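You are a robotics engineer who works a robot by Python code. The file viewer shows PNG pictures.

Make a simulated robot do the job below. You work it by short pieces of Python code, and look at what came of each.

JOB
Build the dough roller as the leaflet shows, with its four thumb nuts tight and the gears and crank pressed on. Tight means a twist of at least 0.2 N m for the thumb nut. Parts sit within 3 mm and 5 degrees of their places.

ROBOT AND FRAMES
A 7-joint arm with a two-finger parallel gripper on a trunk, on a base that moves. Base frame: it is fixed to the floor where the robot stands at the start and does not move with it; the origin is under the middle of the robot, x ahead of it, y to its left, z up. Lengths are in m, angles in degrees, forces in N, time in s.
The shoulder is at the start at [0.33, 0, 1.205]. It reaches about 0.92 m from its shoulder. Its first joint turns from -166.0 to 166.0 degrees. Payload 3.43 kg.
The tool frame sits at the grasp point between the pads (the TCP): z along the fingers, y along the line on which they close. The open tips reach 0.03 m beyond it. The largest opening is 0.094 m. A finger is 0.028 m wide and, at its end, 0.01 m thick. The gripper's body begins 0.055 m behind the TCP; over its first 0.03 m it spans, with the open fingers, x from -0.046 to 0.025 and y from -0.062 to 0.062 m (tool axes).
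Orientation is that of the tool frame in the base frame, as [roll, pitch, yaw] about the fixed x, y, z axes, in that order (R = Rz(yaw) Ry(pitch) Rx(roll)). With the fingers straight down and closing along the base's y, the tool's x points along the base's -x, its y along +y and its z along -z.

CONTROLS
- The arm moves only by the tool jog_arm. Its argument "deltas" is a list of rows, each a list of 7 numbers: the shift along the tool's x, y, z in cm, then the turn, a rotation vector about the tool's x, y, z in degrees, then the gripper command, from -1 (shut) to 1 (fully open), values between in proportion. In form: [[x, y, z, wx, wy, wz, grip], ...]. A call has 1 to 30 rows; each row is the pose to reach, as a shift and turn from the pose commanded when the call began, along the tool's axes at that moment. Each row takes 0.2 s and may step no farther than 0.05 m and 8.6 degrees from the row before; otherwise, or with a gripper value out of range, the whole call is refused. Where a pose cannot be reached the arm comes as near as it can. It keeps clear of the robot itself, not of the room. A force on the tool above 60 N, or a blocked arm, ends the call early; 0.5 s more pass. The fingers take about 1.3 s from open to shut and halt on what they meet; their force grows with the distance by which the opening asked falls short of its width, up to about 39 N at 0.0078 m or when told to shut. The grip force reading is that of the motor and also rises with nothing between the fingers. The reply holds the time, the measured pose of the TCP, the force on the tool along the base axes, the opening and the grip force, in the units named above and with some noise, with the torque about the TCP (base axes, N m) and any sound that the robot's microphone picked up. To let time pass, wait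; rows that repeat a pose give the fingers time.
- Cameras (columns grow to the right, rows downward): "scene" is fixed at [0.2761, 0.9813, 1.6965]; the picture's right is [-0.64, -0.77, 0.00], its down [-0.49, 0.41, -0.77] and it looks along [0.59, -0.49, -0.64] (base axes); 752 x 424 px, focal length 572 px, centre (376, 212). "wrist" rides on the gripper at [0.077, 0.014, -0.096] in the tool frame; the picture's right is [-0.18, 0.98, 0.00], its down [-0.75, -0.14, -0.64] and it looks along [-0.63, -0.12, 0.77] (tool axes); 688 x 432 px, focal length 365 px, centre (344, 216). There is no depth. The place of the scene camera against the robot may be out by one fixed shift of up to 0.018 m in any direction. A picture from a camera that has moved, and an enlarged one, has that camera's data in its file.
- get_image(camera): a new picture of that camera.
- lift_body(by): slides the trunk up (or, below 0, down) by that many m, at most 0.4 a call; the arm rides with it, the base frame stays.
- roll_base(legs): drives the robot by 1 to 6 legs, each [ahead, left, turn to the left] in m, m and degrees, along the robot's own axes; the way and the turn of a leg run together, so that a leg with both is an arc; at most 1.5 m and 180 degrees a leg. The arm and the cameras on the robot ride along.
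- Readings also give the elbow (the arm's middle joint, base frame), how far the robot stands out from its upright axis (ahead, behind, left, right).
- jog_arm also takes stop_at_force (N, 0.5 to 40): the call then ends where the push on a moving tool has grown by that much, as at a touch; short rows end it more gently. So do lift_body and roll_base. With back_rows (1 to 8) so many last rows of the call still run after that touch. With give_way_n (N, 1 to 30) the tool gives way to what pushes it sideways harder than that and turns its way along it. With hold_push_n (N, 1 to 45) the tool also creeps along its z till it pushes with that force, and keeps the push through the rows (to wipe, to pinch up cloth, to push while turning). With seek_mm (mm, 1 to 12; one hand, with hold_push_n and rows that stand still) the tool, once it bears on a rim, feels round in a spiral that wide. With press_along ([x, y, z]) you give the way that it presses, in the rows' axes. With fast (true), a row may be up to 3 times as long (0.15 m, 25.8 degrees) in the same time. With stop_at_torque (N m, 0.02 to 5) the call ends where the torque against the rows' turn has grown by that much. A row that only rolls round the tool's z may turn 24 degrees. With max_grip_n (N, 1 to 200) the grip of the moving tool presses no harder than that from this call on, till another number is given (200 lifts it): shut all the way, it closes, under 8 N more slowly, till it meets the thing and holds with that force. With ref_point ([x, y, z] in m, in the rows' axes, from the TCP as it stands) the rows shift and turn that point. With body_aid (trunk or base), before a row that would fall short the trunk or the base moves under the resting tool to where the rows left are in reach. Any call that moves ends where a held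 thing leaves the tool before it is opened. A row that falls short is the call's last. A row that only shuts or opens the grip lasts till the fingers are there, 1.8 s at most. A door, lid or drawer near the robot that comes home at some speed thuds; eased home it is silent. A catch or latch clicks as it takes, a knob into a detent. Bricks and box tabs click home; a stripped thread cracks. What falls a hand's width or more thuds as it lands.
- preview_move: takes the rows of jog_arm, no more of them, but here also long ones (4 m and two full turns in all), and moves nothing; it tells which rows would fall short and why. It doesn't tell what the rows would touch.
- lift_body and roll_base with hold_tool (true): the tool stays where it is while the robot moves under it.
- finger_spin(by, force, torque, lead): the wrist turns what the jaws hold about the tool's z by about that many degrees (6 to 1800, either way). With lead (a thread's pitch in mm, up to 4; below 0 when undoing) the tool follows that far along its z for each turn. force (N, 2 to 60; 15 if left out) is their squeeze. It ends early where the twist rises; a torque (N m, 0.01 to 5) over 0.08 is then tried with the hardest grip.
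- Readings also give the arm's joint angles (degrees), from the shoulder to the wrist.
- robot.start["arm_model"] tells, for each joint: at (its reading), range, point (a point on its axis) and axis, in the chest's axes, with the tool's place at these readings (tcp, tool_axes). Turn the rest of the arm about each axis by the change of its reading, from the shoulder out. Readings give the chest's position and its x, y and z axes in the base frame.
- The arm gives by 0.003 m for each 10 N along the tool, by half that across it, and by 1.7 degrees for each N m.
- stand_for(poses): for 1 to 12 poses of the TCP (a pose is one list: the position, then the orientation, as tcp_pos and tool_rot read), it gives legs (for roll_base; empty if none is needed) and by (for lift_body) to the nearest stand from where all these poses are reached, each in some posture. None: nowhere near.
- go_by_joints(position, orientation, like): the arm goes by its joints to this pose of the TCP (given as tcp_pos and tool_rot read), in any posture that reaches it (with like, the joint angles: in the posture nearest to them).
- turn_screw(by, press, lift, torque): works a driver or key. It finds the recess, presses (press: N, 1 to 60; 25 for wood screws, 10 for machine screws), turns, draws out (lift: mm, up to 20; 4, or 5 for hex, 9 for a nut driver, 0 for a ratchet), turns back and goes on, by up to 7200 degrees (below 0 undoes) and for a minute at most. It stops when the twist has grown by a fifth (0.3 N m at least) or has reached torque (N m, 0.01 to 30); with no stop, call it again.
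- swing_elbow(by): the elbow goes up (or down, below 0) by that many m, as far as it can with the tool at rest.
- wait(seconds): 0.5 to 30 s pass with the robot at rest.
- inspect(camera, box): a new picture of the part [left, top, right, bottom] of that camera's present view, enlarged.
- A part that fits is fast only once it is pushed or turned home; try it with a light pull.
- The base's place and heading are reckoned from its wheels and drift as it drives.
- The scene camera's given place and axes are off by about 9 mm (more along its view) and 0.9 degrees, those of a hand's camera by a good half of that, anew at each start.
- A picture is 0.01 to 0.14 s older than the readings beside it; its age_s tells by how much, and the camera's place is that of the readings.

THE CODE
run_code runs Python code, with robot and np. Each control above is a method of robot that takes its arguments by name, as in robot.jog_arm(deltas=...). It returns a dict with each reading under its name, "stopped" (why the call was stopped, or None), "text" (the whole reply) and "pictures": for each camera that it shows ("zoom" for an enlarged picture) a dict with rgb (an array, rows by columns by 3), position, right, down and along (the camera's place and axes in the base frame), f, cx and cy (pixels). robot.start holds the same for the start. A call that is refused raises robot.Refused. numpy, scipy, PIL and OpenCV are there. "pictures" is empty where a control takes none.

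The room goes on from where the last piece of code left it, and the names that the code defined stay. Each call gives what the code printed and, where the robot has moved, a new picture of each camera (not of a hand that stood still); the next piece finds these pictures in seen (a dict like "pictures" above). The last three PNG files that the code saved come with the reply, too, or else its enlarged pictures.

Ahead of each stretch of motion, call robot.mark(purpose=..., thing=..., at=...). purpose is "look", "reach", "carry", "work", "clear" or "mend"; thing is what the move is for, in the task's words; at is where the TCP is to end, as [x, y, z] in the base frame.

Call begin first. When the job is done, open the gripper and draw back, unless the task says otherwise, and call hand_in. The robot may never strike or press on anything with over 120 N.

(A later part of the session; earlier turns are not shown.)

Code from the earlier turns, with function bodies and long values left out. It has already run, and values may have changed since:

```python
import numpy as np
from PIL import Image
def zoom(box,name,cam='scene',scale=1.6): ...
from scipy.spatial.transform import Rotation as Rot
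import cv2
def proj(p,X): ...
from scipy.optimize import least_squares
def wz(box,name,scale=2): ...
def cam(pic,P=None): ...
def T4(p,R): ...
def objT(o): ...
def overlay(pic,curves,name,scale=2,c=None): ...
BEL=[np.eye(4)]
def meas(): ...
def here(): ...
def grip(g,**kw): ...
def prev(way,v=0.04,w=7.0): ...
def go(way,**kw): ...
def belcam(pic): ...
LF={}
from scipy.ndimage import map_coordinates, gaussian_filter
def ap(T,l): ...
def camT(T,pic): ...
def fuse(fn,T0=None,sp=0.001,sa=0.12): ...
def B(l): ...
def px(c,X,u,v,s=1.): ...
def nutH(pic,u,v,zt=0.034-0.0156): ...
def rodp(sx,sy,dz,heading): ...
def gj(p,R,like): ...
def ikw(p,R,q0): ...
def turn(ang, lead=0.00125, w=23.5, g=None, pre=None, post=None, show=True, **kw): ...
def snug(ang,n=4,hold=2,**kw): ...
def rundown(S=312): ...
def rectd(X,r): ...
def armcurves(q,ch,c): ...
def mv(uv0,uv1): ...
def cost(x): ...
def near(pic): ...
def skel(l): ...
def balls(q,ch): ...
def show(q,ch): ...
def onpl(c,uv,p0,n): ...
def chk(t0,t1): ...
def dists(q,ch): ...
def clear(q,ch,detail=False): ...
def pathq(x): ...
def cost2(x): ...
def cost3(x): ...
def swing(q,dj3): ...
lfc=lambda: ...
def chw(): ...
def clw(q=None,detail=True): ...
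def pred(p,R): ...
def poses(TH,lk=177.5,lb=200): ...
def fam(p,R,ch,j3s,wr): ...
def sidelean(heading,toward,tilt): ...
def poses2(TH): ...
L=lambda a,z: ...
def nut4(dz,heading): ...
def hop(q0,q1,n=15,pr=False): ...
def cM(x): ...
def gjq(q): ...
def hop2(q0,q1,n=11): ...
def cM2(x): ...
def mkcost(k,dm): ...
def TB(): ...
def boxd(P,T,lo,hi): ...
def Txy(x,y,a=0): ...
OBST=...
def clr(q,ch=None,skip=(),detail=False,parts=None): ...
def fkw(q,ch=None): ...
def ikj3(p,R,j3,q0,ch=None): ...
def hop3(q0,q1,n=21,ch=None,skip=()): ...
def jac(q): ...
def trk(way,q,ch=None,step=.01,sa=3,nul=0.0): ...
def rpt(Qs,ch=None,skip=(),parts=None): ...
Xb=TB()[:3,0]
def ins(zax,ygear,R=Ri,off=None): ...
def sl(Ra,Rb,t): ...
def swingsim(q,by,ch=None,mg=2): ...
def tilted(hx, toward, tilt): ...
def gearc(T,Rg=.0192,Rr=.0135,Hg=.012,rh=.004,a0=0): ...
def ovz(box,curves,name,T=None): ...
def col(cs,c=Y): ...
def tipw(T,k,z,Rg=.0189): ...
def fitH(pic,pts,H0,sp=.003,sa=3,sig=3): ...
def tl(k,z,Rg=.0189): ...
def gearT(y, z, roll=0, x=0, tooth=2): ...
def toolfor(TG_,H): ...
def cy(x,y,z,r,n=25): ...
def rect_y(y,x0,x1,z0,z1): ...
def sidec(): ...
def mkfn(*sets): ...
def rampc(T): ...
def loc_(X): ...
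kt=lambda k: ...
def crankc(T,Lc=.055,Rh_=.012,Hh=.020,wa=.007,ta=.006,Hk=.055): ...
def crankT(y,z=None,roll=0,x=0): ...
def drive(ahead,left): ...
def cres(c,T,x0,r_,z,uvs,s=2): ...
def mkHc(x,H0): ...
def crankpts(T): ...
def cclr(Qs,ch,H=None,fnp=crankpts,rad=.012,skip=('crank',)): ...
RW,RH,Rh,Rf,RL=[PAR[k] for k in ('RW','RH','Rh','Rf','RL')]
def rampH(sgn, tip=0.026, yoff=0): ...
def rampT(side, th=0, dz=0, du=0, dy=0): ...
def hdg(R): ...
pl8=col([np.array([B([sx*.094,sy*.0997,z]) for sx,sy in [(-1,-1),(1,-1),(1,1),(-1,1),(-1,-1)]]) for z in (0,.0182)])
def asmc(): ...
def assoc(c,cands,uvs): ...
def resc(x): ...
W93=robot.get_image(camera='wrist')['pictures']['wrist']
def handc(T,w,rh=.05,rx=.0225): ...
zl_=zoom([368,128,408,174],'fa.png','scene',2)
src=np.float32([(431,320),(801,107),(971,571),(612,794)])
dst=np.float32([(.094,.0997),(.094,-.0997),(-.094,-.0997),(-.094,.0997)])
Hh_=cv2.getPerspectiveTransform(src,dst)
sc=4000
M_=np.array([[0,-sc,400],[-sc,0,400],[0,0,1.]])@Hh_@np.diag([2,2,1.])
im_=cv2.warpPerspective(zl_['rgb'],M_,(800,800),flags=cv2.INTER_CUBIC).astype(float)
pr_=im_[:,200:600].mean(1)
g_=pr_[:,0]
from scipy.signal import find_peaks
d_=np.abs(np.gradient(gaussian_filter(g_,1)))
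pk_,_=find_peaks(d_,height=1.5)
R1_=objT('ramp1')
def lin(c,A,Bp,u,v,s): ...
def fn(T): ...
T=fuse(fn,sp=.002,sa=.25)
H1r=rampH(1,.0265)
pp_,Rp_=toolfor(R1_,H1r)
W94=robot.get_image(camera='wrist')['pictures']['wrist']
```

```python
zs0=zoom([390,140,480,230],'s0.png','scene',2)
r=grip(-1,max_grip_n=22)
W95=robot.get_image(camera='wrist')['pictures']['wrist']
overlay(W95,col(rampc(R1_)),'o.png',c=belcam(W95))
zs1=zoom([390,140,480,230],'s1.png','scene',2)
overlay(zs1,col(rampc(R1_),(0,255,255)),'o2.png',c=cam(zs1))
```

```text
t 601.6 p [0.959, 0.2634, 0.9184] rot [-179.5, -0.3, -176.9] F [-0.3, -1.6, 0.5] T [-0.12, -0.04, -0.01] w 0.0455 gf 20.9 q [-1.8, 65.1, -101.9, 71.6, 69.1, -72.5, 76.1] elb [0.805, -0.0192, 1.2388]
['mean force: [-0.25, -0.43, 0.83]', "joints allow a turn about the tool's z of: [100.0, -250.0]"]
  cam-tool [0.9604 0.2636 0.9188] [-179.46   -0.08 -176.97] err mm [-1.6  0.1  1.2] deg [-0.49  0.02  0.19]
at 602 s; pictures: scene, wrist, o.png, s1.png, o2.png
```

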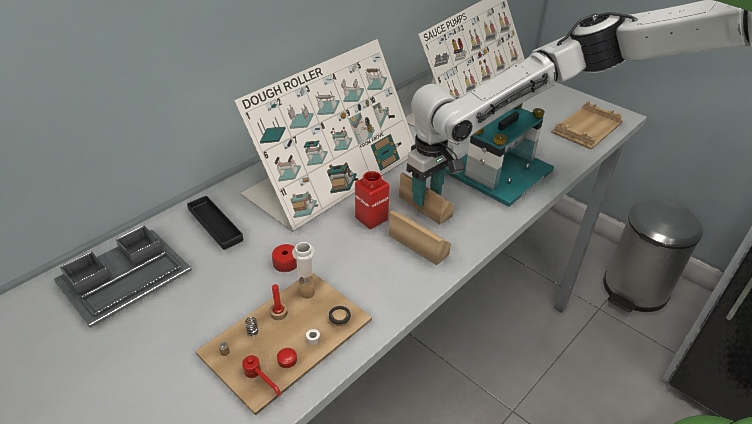

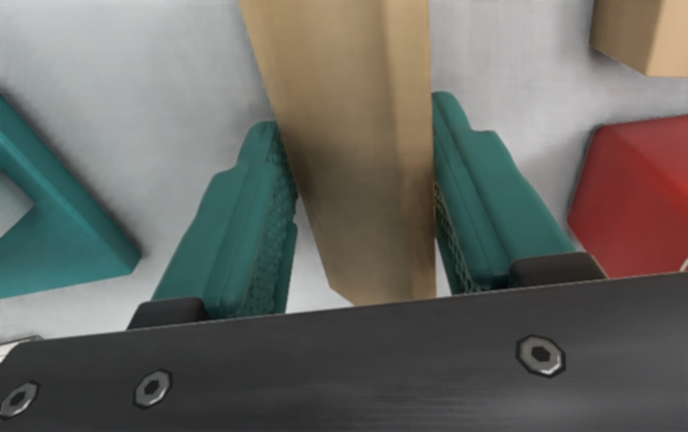

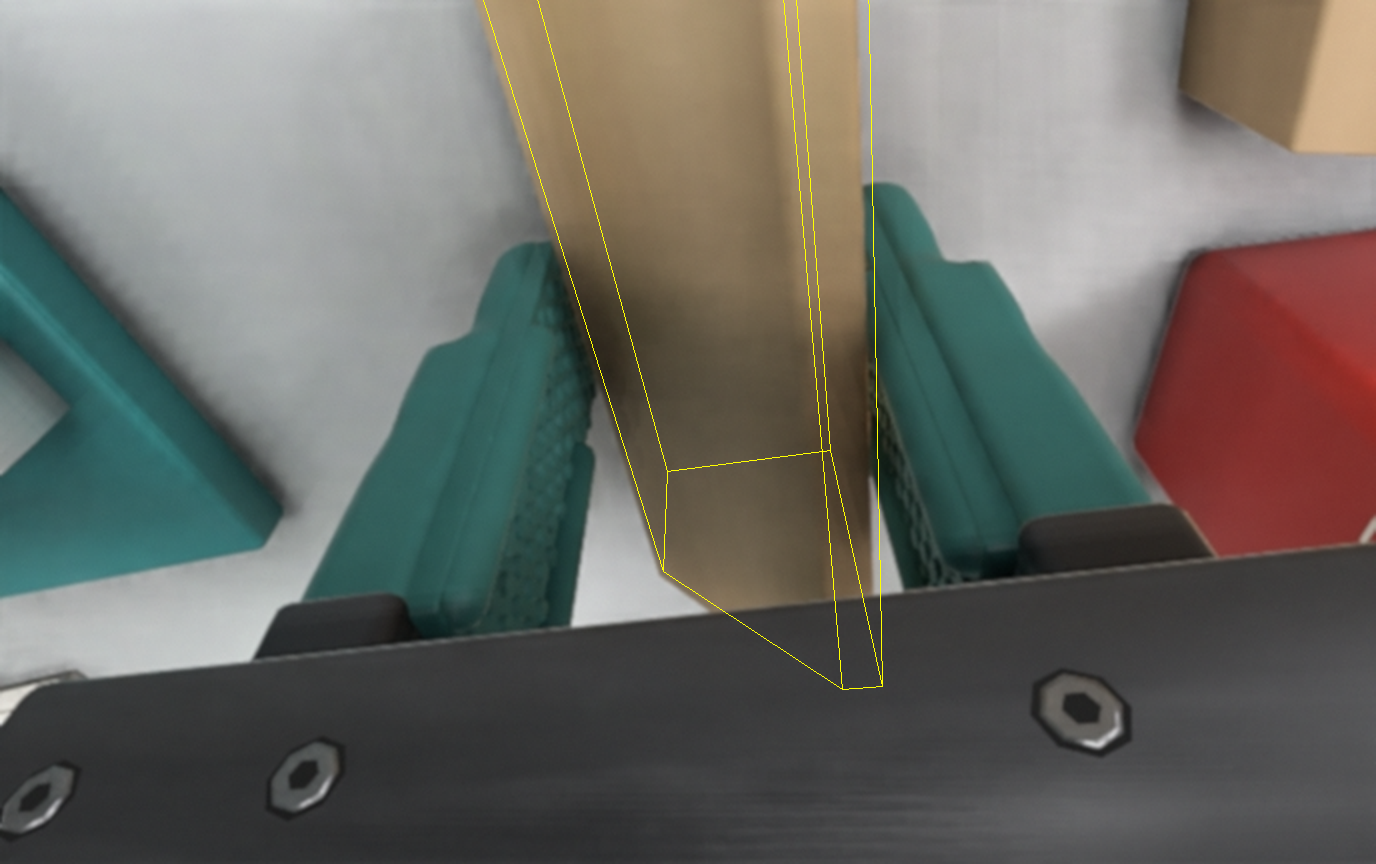

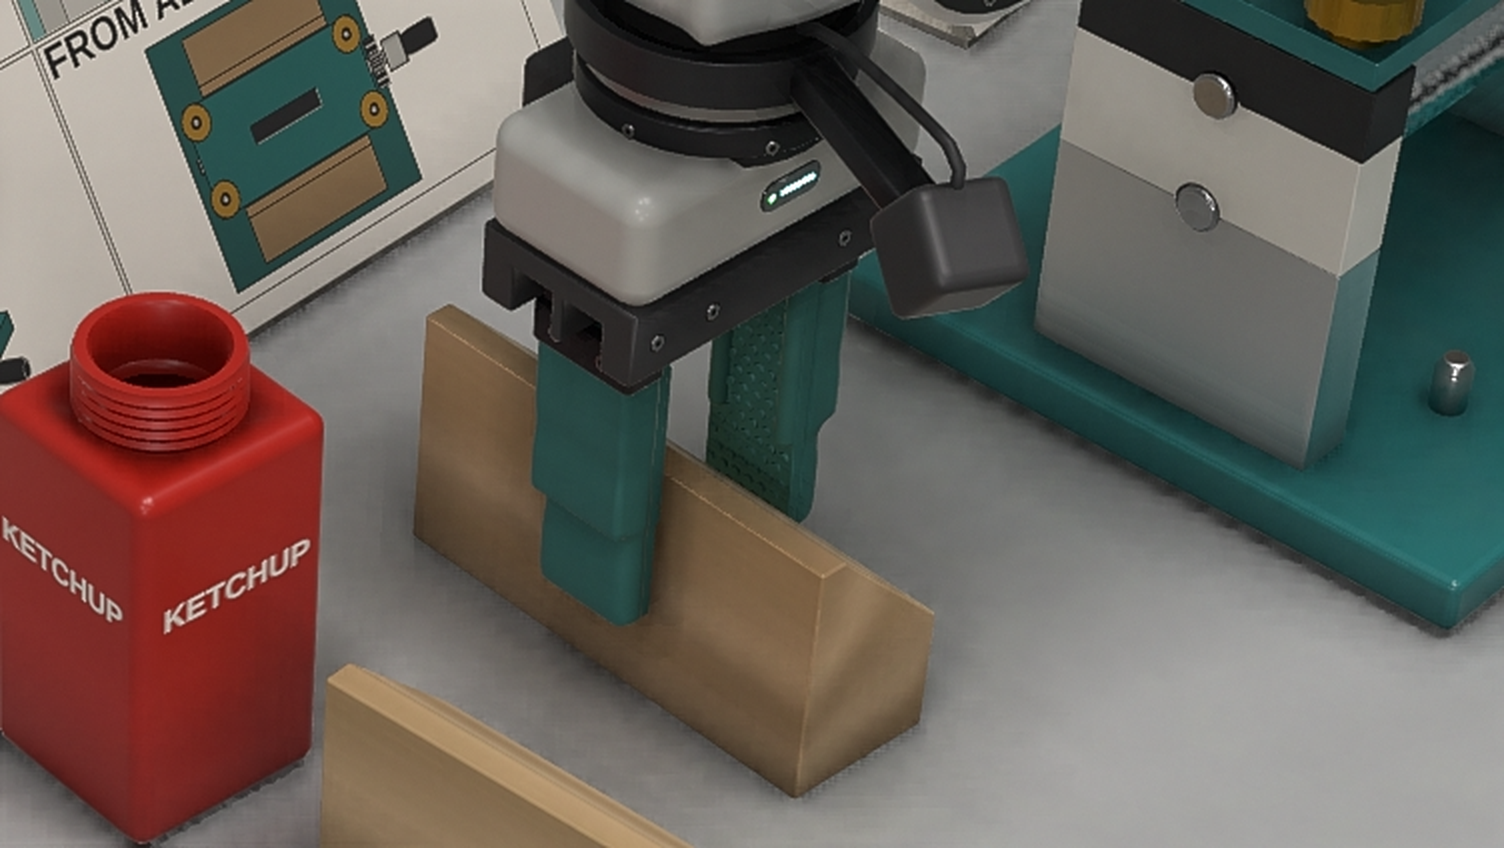

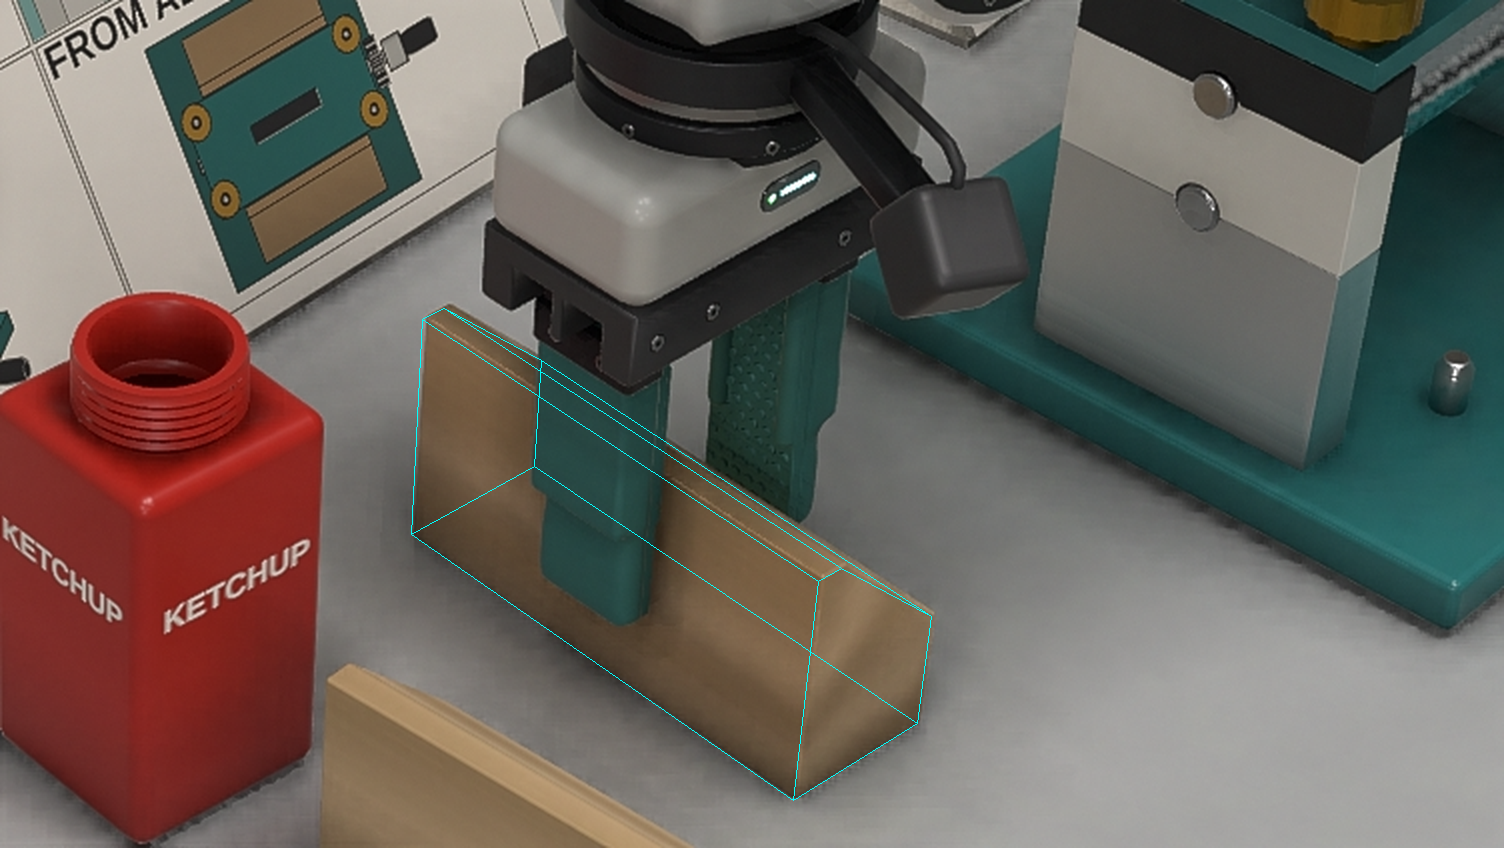

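```python
print({k:np.round(v,3).tolist() if not isinstance(v,dict) else v for k,v in LF.items()} if isinstance(LF,dict) else LF)
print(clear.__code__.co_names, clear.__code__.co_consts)
```

```text
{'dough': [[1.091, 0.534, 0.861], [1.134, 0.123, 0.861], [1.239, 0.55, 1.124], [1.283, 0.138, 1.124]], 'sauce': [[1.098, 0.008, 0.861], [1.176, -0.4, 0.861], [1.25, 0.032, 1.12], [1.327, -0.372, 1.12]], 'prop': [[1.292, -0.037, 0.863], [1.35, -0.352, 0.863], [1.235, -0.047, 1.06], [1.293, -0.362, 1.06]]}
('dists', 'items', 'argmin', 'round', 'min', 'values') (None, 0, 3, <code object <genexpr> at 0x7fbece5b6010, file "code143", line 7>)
at 602 s; pictures: none, as the robot has not moved
```

```python
def lfT(P):
    P=np.array(P); ex=(P[1]-P[0]); w=np.linalg.norm(ex); ex/=w; ey=P[2]-P[0]; ey-=ex*(ey@ex); h=np.linalg.norm(ey); ey/=h
    T=np.eye(4); T[:3,:3]=np.c_[ex,ey,np.cross(ex,ey)]; T[:3,3]=P[0]; return (T,[0,0,-.004],[w,h,.004])
FINE={'top':(TB(),[-.0418,-.0887,.130],[.0425,.0887,.1378]),'handle':(TB(),[-.007,-.034,.1378],[.008,.034,.158]),
      'blkL':(TB(),[-.0415,.071,.0182],[.0418,.089,.13]),'blkR':(TB(),[-.0415,-.089,.0182],[.0418,-.071,.13]),'rollers':(TB(),[-.017,-.07,.06],[.017,.07,.128]),
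      'dough':lfT(LF['dough']),'sauce':lfT(LF['sauce']),'ketchup':(Txy(1.035,.365,20),[-.03,-.03,0],[.03,.03,.13])}
for sx in (-1,1):
    for sy in (-1,1): FINE[f'nut{sx}{sy}']=(TB(),[sx*.03-.0138,sy*.08-.0138,.1378],[sx*.03+.0138,sy*.08+.0138,.155])
def bpts(lo,hi,d=.004):
    ax_=[np.linspace(a,b,max(2,int(abs(b-a)/d)+2)) for a,b in zip(lo,hi)]
    G_=np.stack(np.meshgrid(*ax_,indexing='ij'),-1); m=np.zeros(G_.shape[:3],bool); m[[0,-1]]=1; m[:,[0,-1]]=1; m[:,:,[0,-1]]=1
    return G_[m]
def handpts(w):
    P=[bpts([-.0225,-.048,-.075],[.0225,.048,-.055],.002),bpts([-.025,-.048,-.10],[.025,.048,-.075]),bpts([-.046,-.02,-.10],[-.02,.02,-.06]),bpts([.06,-.002,-.118],[.096,.03,-.082]),bpts([-.04,-.04,-.2],[.04,.04,-.1],.01)]
    for s_ in (1,-1):
        for t,z0,z1 in ((.010,0,.03),(.015,-.043,.002),(.0175,-.055,-.043)):
            P.append(bpts([-.014,s_*w/2,z0],[.014,s_*(w/2+t),z1],.002))
    return np.concatenate(P)
RP=np.array([(x,y,z) for y in np.linspace(-RL/2,RL/2,12) for x,z in [(0,0),(0,RH/2),(0,RH),(-Rf,RH),(-RW/2,.05),(-RW,Rh),(-RW,0),(-RW/2,0)]])
def fclr(Tt,H=None,w=.0455,extra={}):
    o=[]
    for nme,P in (('hand',handpts(w)@Tt[:3,:3].T+Tt[:3,3]),)+((('ramp',RP@(Tt@H)[:3,:3].T+(Tt@H)[:3,3]),) if H is not None else ()):
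        o.append(min((round(float(boxd(P,*b).min())*1000,1),k) for k,b in {**FINE,**extra}.items()))
    return o
XP=.0437; UH=.0521-XP
def rampM(side,th,zm,du=0,dy=0):
    # ramp tilted by th, the mouth of its holes at height zm over the plate and du outward of the pins
    T=rampT(side,th); m=loc_(ap(T,[-UH,0,0])); want=np.array([side*(.0521+du),dy,.0182+zm])
    T=T.copy(); T[:3,3]+=TB()[:3,:3]@(want-m); return T
Hn_=rampH(1,.0265); Hn_[1,3]-=.001
for th,zm,du in [(12,.0072,0),(12,.0145,0),(13,.0078,0),(13,.0145,0),(14,.02,.002),(15,.035,.008),(15,.06,.018),(12,.06,.02),(8,.06,.03)]:
    Tr=rampM(1,th,zm,du); Tt=Tr@np.linalg.inv(Hn_)
    print(th,zm,du,'low edge z',round(loc_(ap(Tr,[-RW,0,0]))[2]-.0182,4),fclr(Tt,Hn_),'open 51:',fclr(Tt,None,.051), min((round(float(boxd(handpts(.0455)@Tt[:3,:3].T+Tt[:3,3],*FINE[k]).min())*1000,1),k) for k in ('dough','sauce')))
```

```text
12 0.0072 0 low edge z 0.0 [(3.1, 'top'), (5.6, 'blkL')] open 51: [(0.4, 'top')] (59.2, 'sauce')
12 0.0145 0 low edge z 0.0073 [(2.7, 'top'), (5.6, 'blkL')] open 51: [(0.0, 'top')] (62.8, 'sauce')
13 0.0078 0 low edge z 0.0 [(4.6, 'top'), (5.6, 'blkL')] open 51: [(1.8, 'top')] (58.8, 'sauce')
13 0.0145 0 low edge z 0.0067 [(4.5, 'top'), (5.6, 'blkL')] open 51: [(1.8, 'top')] (62.1, 'sauce')
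14 0.02 0.002 low edge z 0.0116 [(7.8, 'top'), (6.7, 'blkL')] open 51: [(5.0, 'top')] (62.5, 'sauce')
15 0.035 0.008 low edge z 0.0261 [(11.2, 'top'), (11.4, 'blkL')] open 51: [(8.5, 'top')] (64.2, 'sauce')
15 0.06 0.018 low edge z 0.0511 [(16.9, 'top'), (20.9, 'blkL')] open 51: [(14.2, 'top')] (68.1, 'sauce')
12 0.06 0.02 low edge z 0.0528 [(15.8, 'top'), (22.7, 'blkL')] open 51: [(13.1, 'top')] (68.3, 'sauce')
8 0.06 0.03 low edge z 0.0552 [(21.7, 'top'), (32.4, 'blkL')] open 51: [(19.0, 'top')] (62.6, 'sauce')
at 602 s; pictures: none, as the robot has not moved
```

```python
def simway(way,H,w=.0455,extra={},T0=None):
    p0,R0=here() if T0 is None else T0; o=[]
    for p1,R1 in way:
        for t in np.linspace(0,1,6)[1:]:
            o.append(fclr(T4(p0+(p1-p0)*t,sl(R0,R1,t)),H,w,extra))
        p0,R0=p1,R1
    return o
p0_,R0_=here(); qn=np.array(r['joint angles'])
hvB=toolfor(rampM(1,14,.026,.006),Hn_); upB=toolfor(rampM(1,12,.07,.028),Hn_)
wayB=[(p0_+[.0,-.005,.05],R0_),(np.array([1.0,.225,1.0]),sl(R0_,upB[1],.3)),(np.array([1.035,.165,1.0]),sl(R0_,upB[1],.8)),upB,hvB]
for o in simway(wayB,Hn_,extra={'ramp2':OBST['ramp2']}): print(o)
print(rpt(trk(wayB,qn),skip=('ramp1',)))
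prev(wayB)
```

```text
[(40.4, 'ketchup'), (52.7, 'ketchup')]
[(41.3, 'ketchup'), (53.7, 'ketchup')]
[(43.5, 'ketchup'), (54.7, 'ketchup')]
[(47.8, 'ketchup'), (55.7, 'ketchup')]
[(53.6, 'ketchup'), (56.7, 'ketchup')]
[(57.1, 'ketchup'), (55.8, 'ketchup')]
[(58.4, 'ketchup'), (55.4, 'ketchup')]
[(60.4, 'ketchup'), (55.1, 'ketchup')]
[(63.1, 'ketchup'), (54.7, 'ketchup')]
[(67.0, 'ketchup'), (54.6, 'ketchup')]
[(72.0, 'nut11'), (44.1, 'blkL')]
[(69.8, 'nut11'), (27.3, 'blkL')]
[(68.7, 'nut11'), (18.3, 'nut11')]
[(60.5, 'nut11'), (10.3, 'nut11')]
[(46.1, 'nut11'), (13.1, 'blkL')]
[(23.8, 'nut11'), (20.8, 'blkL')]
[(21.2, 'nut11'), (26.3, 'top')]
[(24.0, 'nut11'), (29.7, 'top')]
[(24.4, 'top'), (33.3, 'top')]
[(24.8, 'top'), (30.5, 'blkL')]
[(19.8, 'top'), (26.2, 'blkL')]
[(15.8, 'top'), (21.9, 'blkL')]
[(13.6, 'top'), (17.7, 'blkL')]
[(11.9, 'top'), (13.6, 'blkL')]
[(10.2, 'top'), (9.7, 'blkL')]
end [19, 72, -103, 67, 87, -82, -47] el [ 0.81 -0.15  1.28] margin 31(J6@46/52) arm ('asm', (0.048, 'j7'))@50 hand ('asm', (0.008, 'rail'))@50 lf 0.06
[  18.   72. -103.   67.   88.  -82.  -47.] {'sh': array([ 0.47, -0.07,  1.4 ]), 'el': array([ 0.82, -0.14,  1.28]), 'f0': array([ 0.9 , -0.08,  1.24]), 'f6': array([1.03, 0.09, 1.17]), 'wr': array([1.08, 0.05, 1.16]), 'tcp': array([1.03, 0.04, 0.96])}
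every row is in reach
at 602 s; pictures: scene, wrist
```

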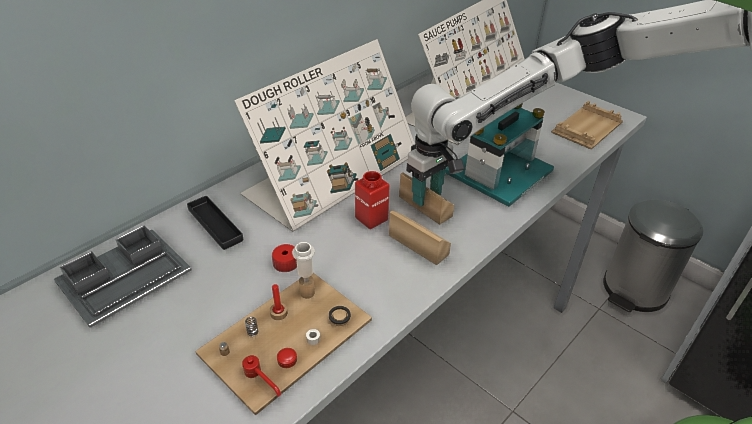

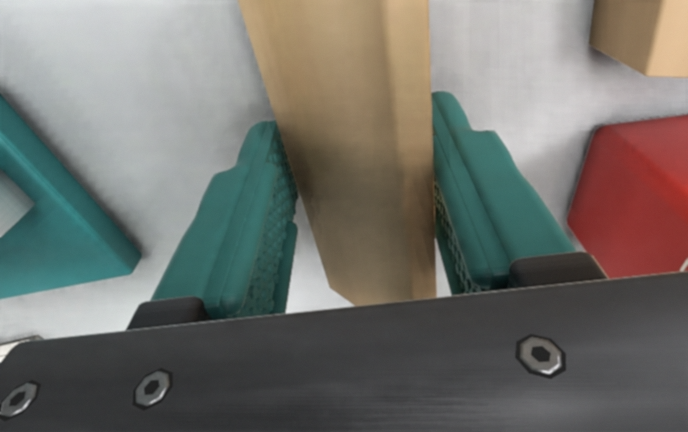

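```python
hvB=toolfor(rampM(1,14,.028,.009),Hn_); upB=toolfor(rampM(1,11,.07,.036),Hn_)
wayB=[(p0_+[.005,-.005,.05],R0_),(np.array([1.02,.225,1.0]),sl(R0_,upB[1],.3)),(np.array([1.056,.17,1.0]),sl(R0_,upB[1],.8)),upB,hvB]
o=simway(wayB,Hn_,extra={'ramp2':OBST['ramp2']}); print(min(x[0] for x in o[:-3]),min(x[1] for x in o[:-3]),o[-1])
if min(min(x)[0] for x in o[:-3])>17:
    robot.mark(purpose='carry',thing='first ramp',at=toolfor(rampM(1,13,.0078),Hn_)[0].tolist())
    r=go(wayB,v=.028,w=6,hold=2)
    W96=robot.get_image(camera='wrist')['pictures']['wrist']
    def framec():
        cs=[np.array([B([sx*.094,sy*.0997,z]) for sx,sy in [(-1,-1),(1,-1),(1,1),(-1,1),(-1,-1)]]) for z in (0,.0182)]
        for k in ('top','blkL','blkR'):
            T_,lo,hi=FINE[k]
            cs+=[np.array([ap(T_,(x,y,z)) for x,y in [(lo[0],lo[1]),(hi[0],lo[1]),(hi[0],hi[1]),(lo[0],hi[1]),(lo[0],lo[1])]]) for z in (lo[2],hi[2])]+[np.array([ap(T_,(x,y,z)) for z in (lo[2],hi[2])]) for x in (lo[0],hi[0]) for y in (lo[1],hi[1])]
        for sx in (-1,1):
            for sy in (-1,1): cs.append(np.array([B([sx*.0521+.0028*np.cos(a),sy*.04+.0028*np.sin(a),.0327]) for a in np.linspace(0,6.3,16)]))
        return col(cs)
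    overlay(W96,framec()+col(rampc(meas()@Hn_),(0,255,255)),'o.png',c=camT(meas(),W96))
```

```text
(21.2, 'top') (26.5, 'blkL') [(12.7, 'top'), (12.3, 'blkL')]
t 606.9 p [1.0303, 0.0398, 0.9619] rot [165.7, -0.2, -82.2] F [0.5, -0.2, -2.1] T [-0.01, -0.03, -0.01] w 0.0441 gf 22.2 q [18.2, 72.3, -101.9, 68.2, 87.5, -83.1, -46.3] elb [0.8183, -0.1422, 1.2772]
['mean force: [0.03, 0.34, -2.34]', "joints allow a turn about the tool's z of: [220.0, -120.0]"]
  cam-tool [1.031  0.0398 0.9611] [165.74   0.09 -82.08] err mm [-1.6 -0.3  1.7] deg [0.1  0.23 0.18]
at 607 s; pictures: scene, wrist, o.png
```

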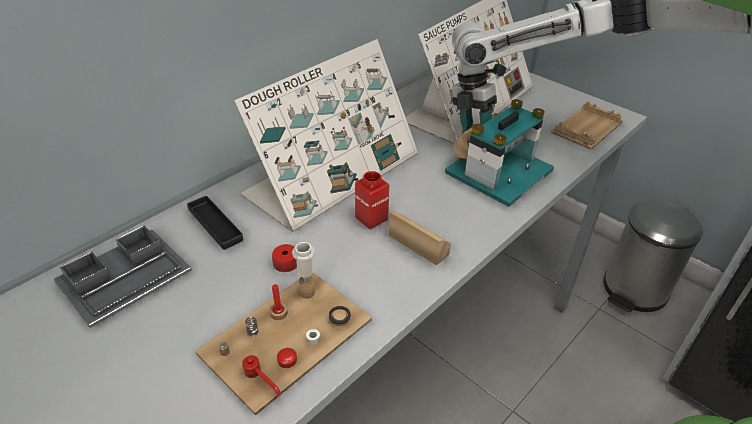

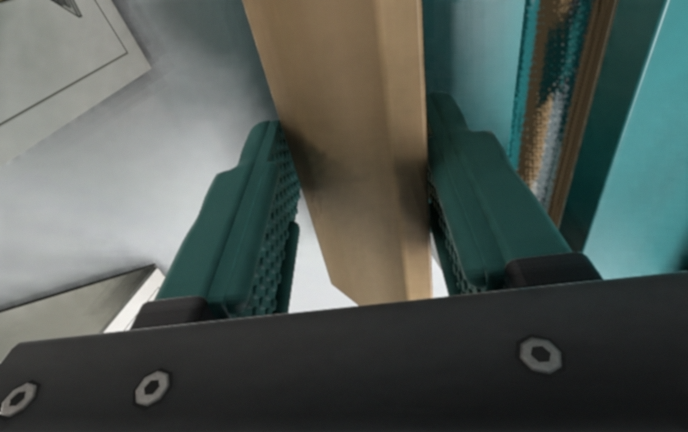

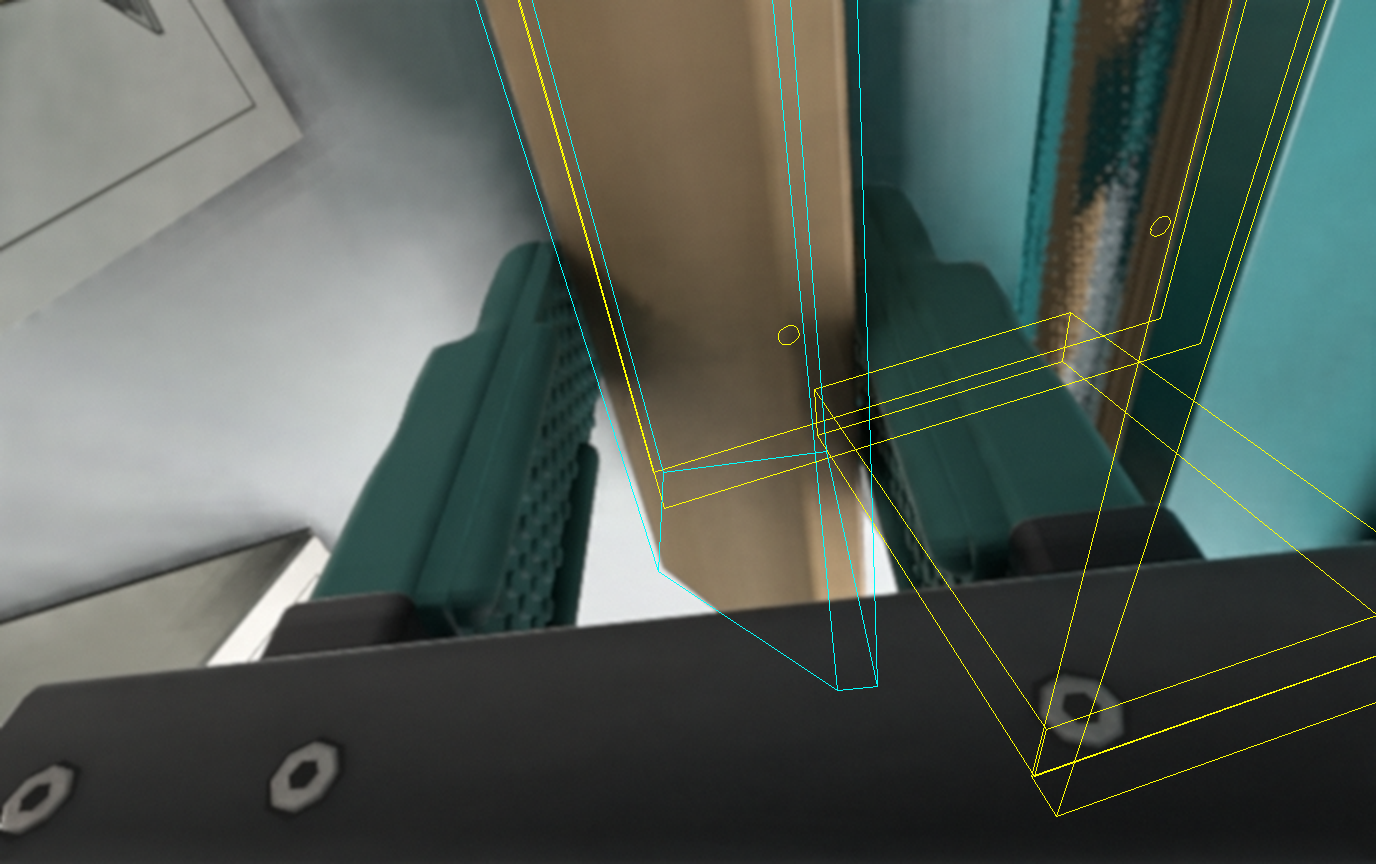

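```python
S97=zoom([435,95,515,185],'s1.png','scene',2)
overlay(S97,framec()+col(rampc(meas()@Hn_),(0,255,255))+col(handc(meas(),.0441,.048),(255,0,255)),'o2.png',c=cam(S97))
Z96=wz([200,0,688,320],'z.png')
```

```text
at 607 s; pictures: s1.png, o2.png, z.png
```

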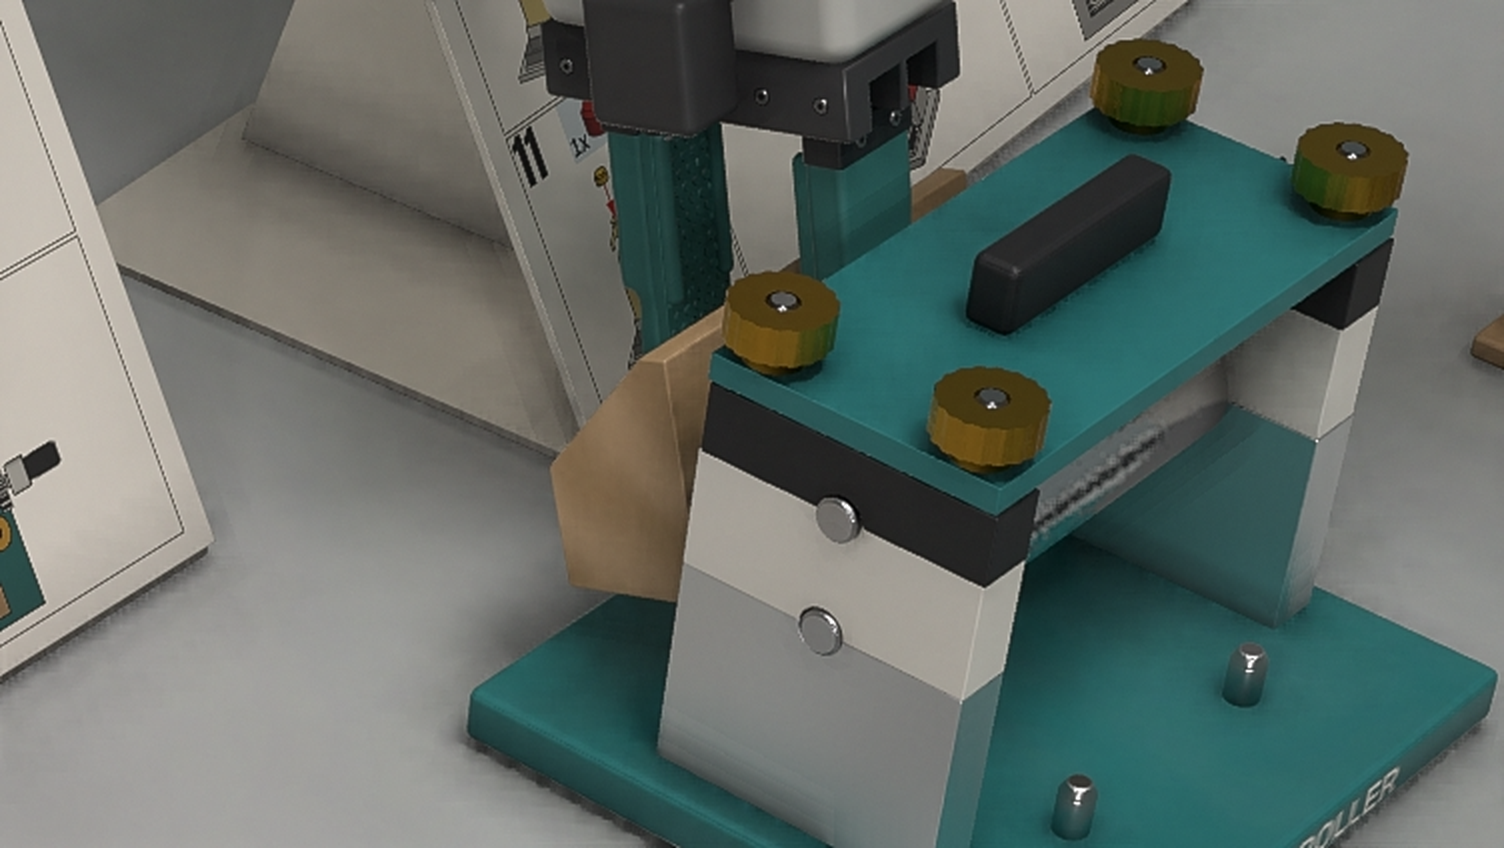

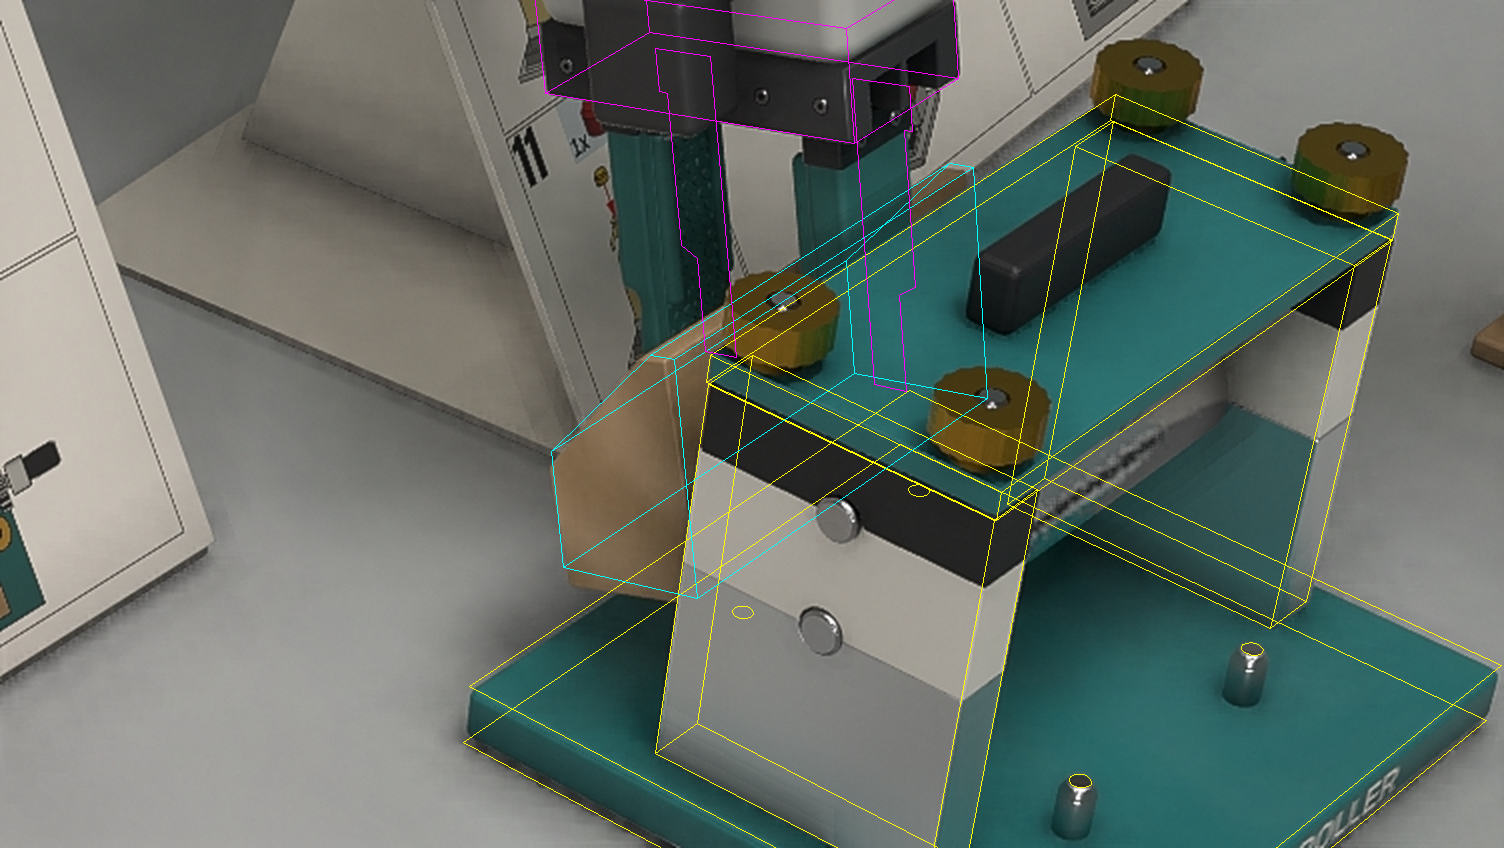

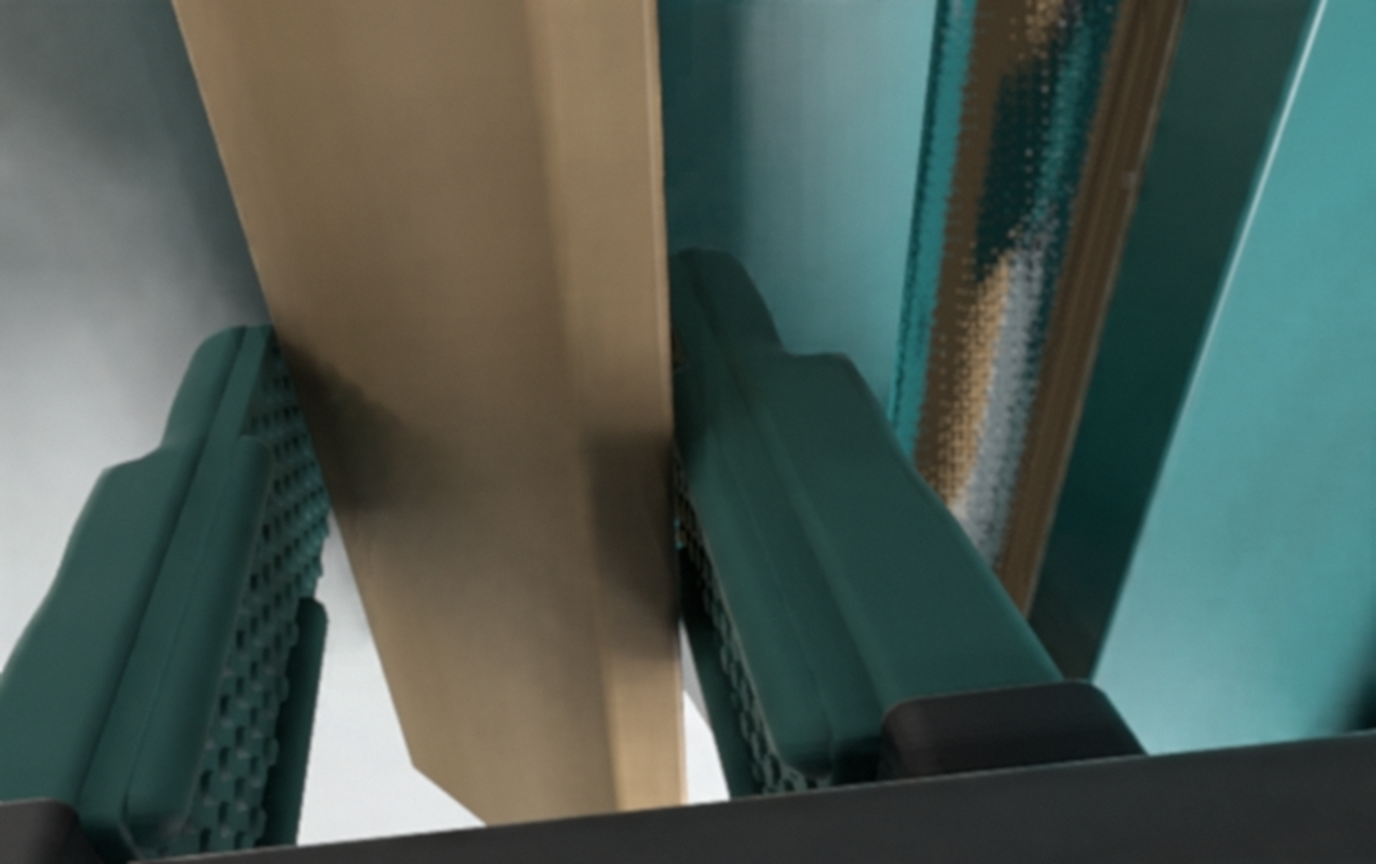

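```python
def pert(T0,x):
    T=T0.copy(); T[:3,:3]=Rot.from_rotvec(x[3:6]).as_matrix()@T0[:3,:3]; T[:3,3]+=x[:3]; return T
L_=RL/2
def jointfit(Spic,fr,rp,rl,hp,Zw,wp,wl,wfl,H0,T0=None,wfp=(),sH=(.001,.0015,.002,4,1,1)):
    T0=meas() if T0 is None else T0
    cS=cam(Spic)
    def res(x):
        T=pert(T0,x[:6]); Hc=H0.copy(); piv=np.array([0,0,.022])
        Rr=Rot.from_rotvec(x[9:12]).as_matrix(); Hc[:3,:3]=Rr@H0[:3,:3]; Hc[:3,3]=Rr@(H0[:3,3]-piv)+piv+x[6:9]
        W=T@Hc; du,dv=x[12:14]; o=[]
        o+=[px(cS,B(l),u+du,v+dv,1.5) for l,u,v in fr]
        o+=[px(cS,ap(W,l),u+du,v+dv,2) for l,u,v in rp]
        o+=[lin(cS,ap(W,a),ap(W,b),u+du,v+dv,1.5) for a,b,u,v in rl]
        o+=[px(cS,ap(T,l),u+du,v+dv,4) for l,u,v in hp]
        c=camT(T,Zw)
        o+=[px(c,ap(W,l),u,v,3) for l,u,v in wp]+[lin(c,ap(W,a),ap(W,b),u,v,2.5) for a,b,u,v in wl]
        o+=[lin(c,B(a),B(b),u,v,6) for a,b,u,v in wfl]+[px(c,B(l),u,v,4) for l,u,v in wfp]
        o+=[x[:3]/.0015,np.degrees(x[3:6])/.2,x[6:9]/np.array(sH[:3]),np.degrees(x[9:12])/np.array(sH[3:])]
        res.out=(T,Hc); return np.concatenate(o)
    s=least_squares(res,np.zeros(14)+1e-6,x_scale=[1e-3]*3+[1e-2]*3+[1e-3]*3+[1e-2]*3+[1,1]); res(s.x)
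    print('T',np.round(s.x[:3]*1000,1),np.round(np.degrees(s.x[3:6]),2),'H',np.round(s.x[6:9]*1000,1),np.round(np.degrees(s.x[9:12]),2),np.round(s.x[12:],1)); print(np.round(s.fun[:-12],1))
    return res.out
def rstat(W,side):
    m=loc_(ap(W,[-UH,0,0])); Rl=TB()[:3,:3].T@W[:3,:3]
    print('mouth du %.1f dy %.1f z %.1f | tilt %.2f yaw %.2f roll %.2f | low edge z %.1f'%((m[0]*side-.0521)*1000,m[1]*1000,(m[2]-.0182)*1000,np.degrees(np.arcsin(Rl[2,0])),np.degrees(np.arctan2(-Rl[0,1]*-side,Rl[1,1]*-side)),np.degrees(np.arcsin(Rl[2,1])),(loc_(ap(W,[-RW,0,0]))[2]-.0182)*1000))
frS=[((-.0521,.04,.0327),1080,781),((-.0521,-.04,.0327),1251,649),((.03,.08,.155),783,299),((-.03,.08,.155),991,398),((.03,-.08,.155),1150,65),((-.03,-.08,.155),1354,149),((.0415,.089,.0182),659,752)]
sy=np.sign((meas()[:3,1]@Xb))
rp=[((0,-L_,RH),665,362),((-Rf,-L_,RH),644,357),((-RW,-L_,Rh),552,468),((-RW,-L_,0),570,584),((0,L_,RH),966,173),((-Rf,L_,RH),944,169)]
rl=[((-RW,-L_,0),(0,-L_,0),676,601),((0,-L_,0),(0,-L_,RH),686,500)]
hp=[((-.0225,.048*sy,-.055),547,91),((-.0225,-.048*sy,-.055),846,140),((.0225,-.048*sy,-.055),958,79)]
lowE=((-RW,-L_,Rh),(-RW,0,Rh)); topE=((0,-L_,RH),(0,0,RH))
wp=[((-RW,-L_,Rh),413,767)]
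wl=[(*lowE,173,0),(*lowE,275,325),(*topE,657,0),(*topE,672,430),(*topE,685,795),((-RW,-L_,Rh),(-Rf,-L_,RH),487,826)]
wfl=[((.0425,-.05,.130),(.0425,.05,.130),1188,0),((.0425,-.05,.130),(.0425,.05,.130),1031,612),((.0425,-.05,.1378),(.0425,.05,.1378),1322,0),((.0425,-.05,.1378),(.0425,.05,.1378),1094,680)]
T,HR1=jointfit(S97,frS,rp,rl,hp,Z96,wp,wl,wfl,Hn_)
rstat(T@HR1,1); rstat(meas()@Hn_,1)
overlay(S97,col(rampc(T@HR1),(0,255,255)),'o2.png',c=cam(S97))
overlay(Z96,framec()+col(rampc(T@HR1),(0,255,255)),'o.png',c=camT(T,Z96))
```

```text
T [-0.4  0.3 -1.1] [-0.03  0.07 -0.01] H [-1.1  0.4  0.8] [-3.35 -0.07  0.25] [-0.1  0.2]
[ 0.2 -0.1  0.5 -0.1  0.1  0.4  0.4 -0.5 -0.1 -0.1 -0.2  0.1 -0.8  0.6  0.3  0.3 -0.4  0.7 -0.4 -0.8 -0.3 -0.5  0.2 -0.4 -0.2  0.   0.4  0.  -0.2  0.9  1.1
  1.   0.   0.5 -0.4 -0.1 -0.4  0.3  0.2 -0.  -0.1  0.6  0.4 -0.2 -0.1 -0.2]
mouth du 4.1 dy 1.3 z 29.8 | tilt 17.65 yaw -0.15 roll 0.03 | low edge z 19.3
mouth du 6.8 dy -0.1 z 30.2 | tilt 14.24 yaw 0.12 roll 0.01 | low edge z 21.7
at 607 s; pictures: o2.png, o.png
```

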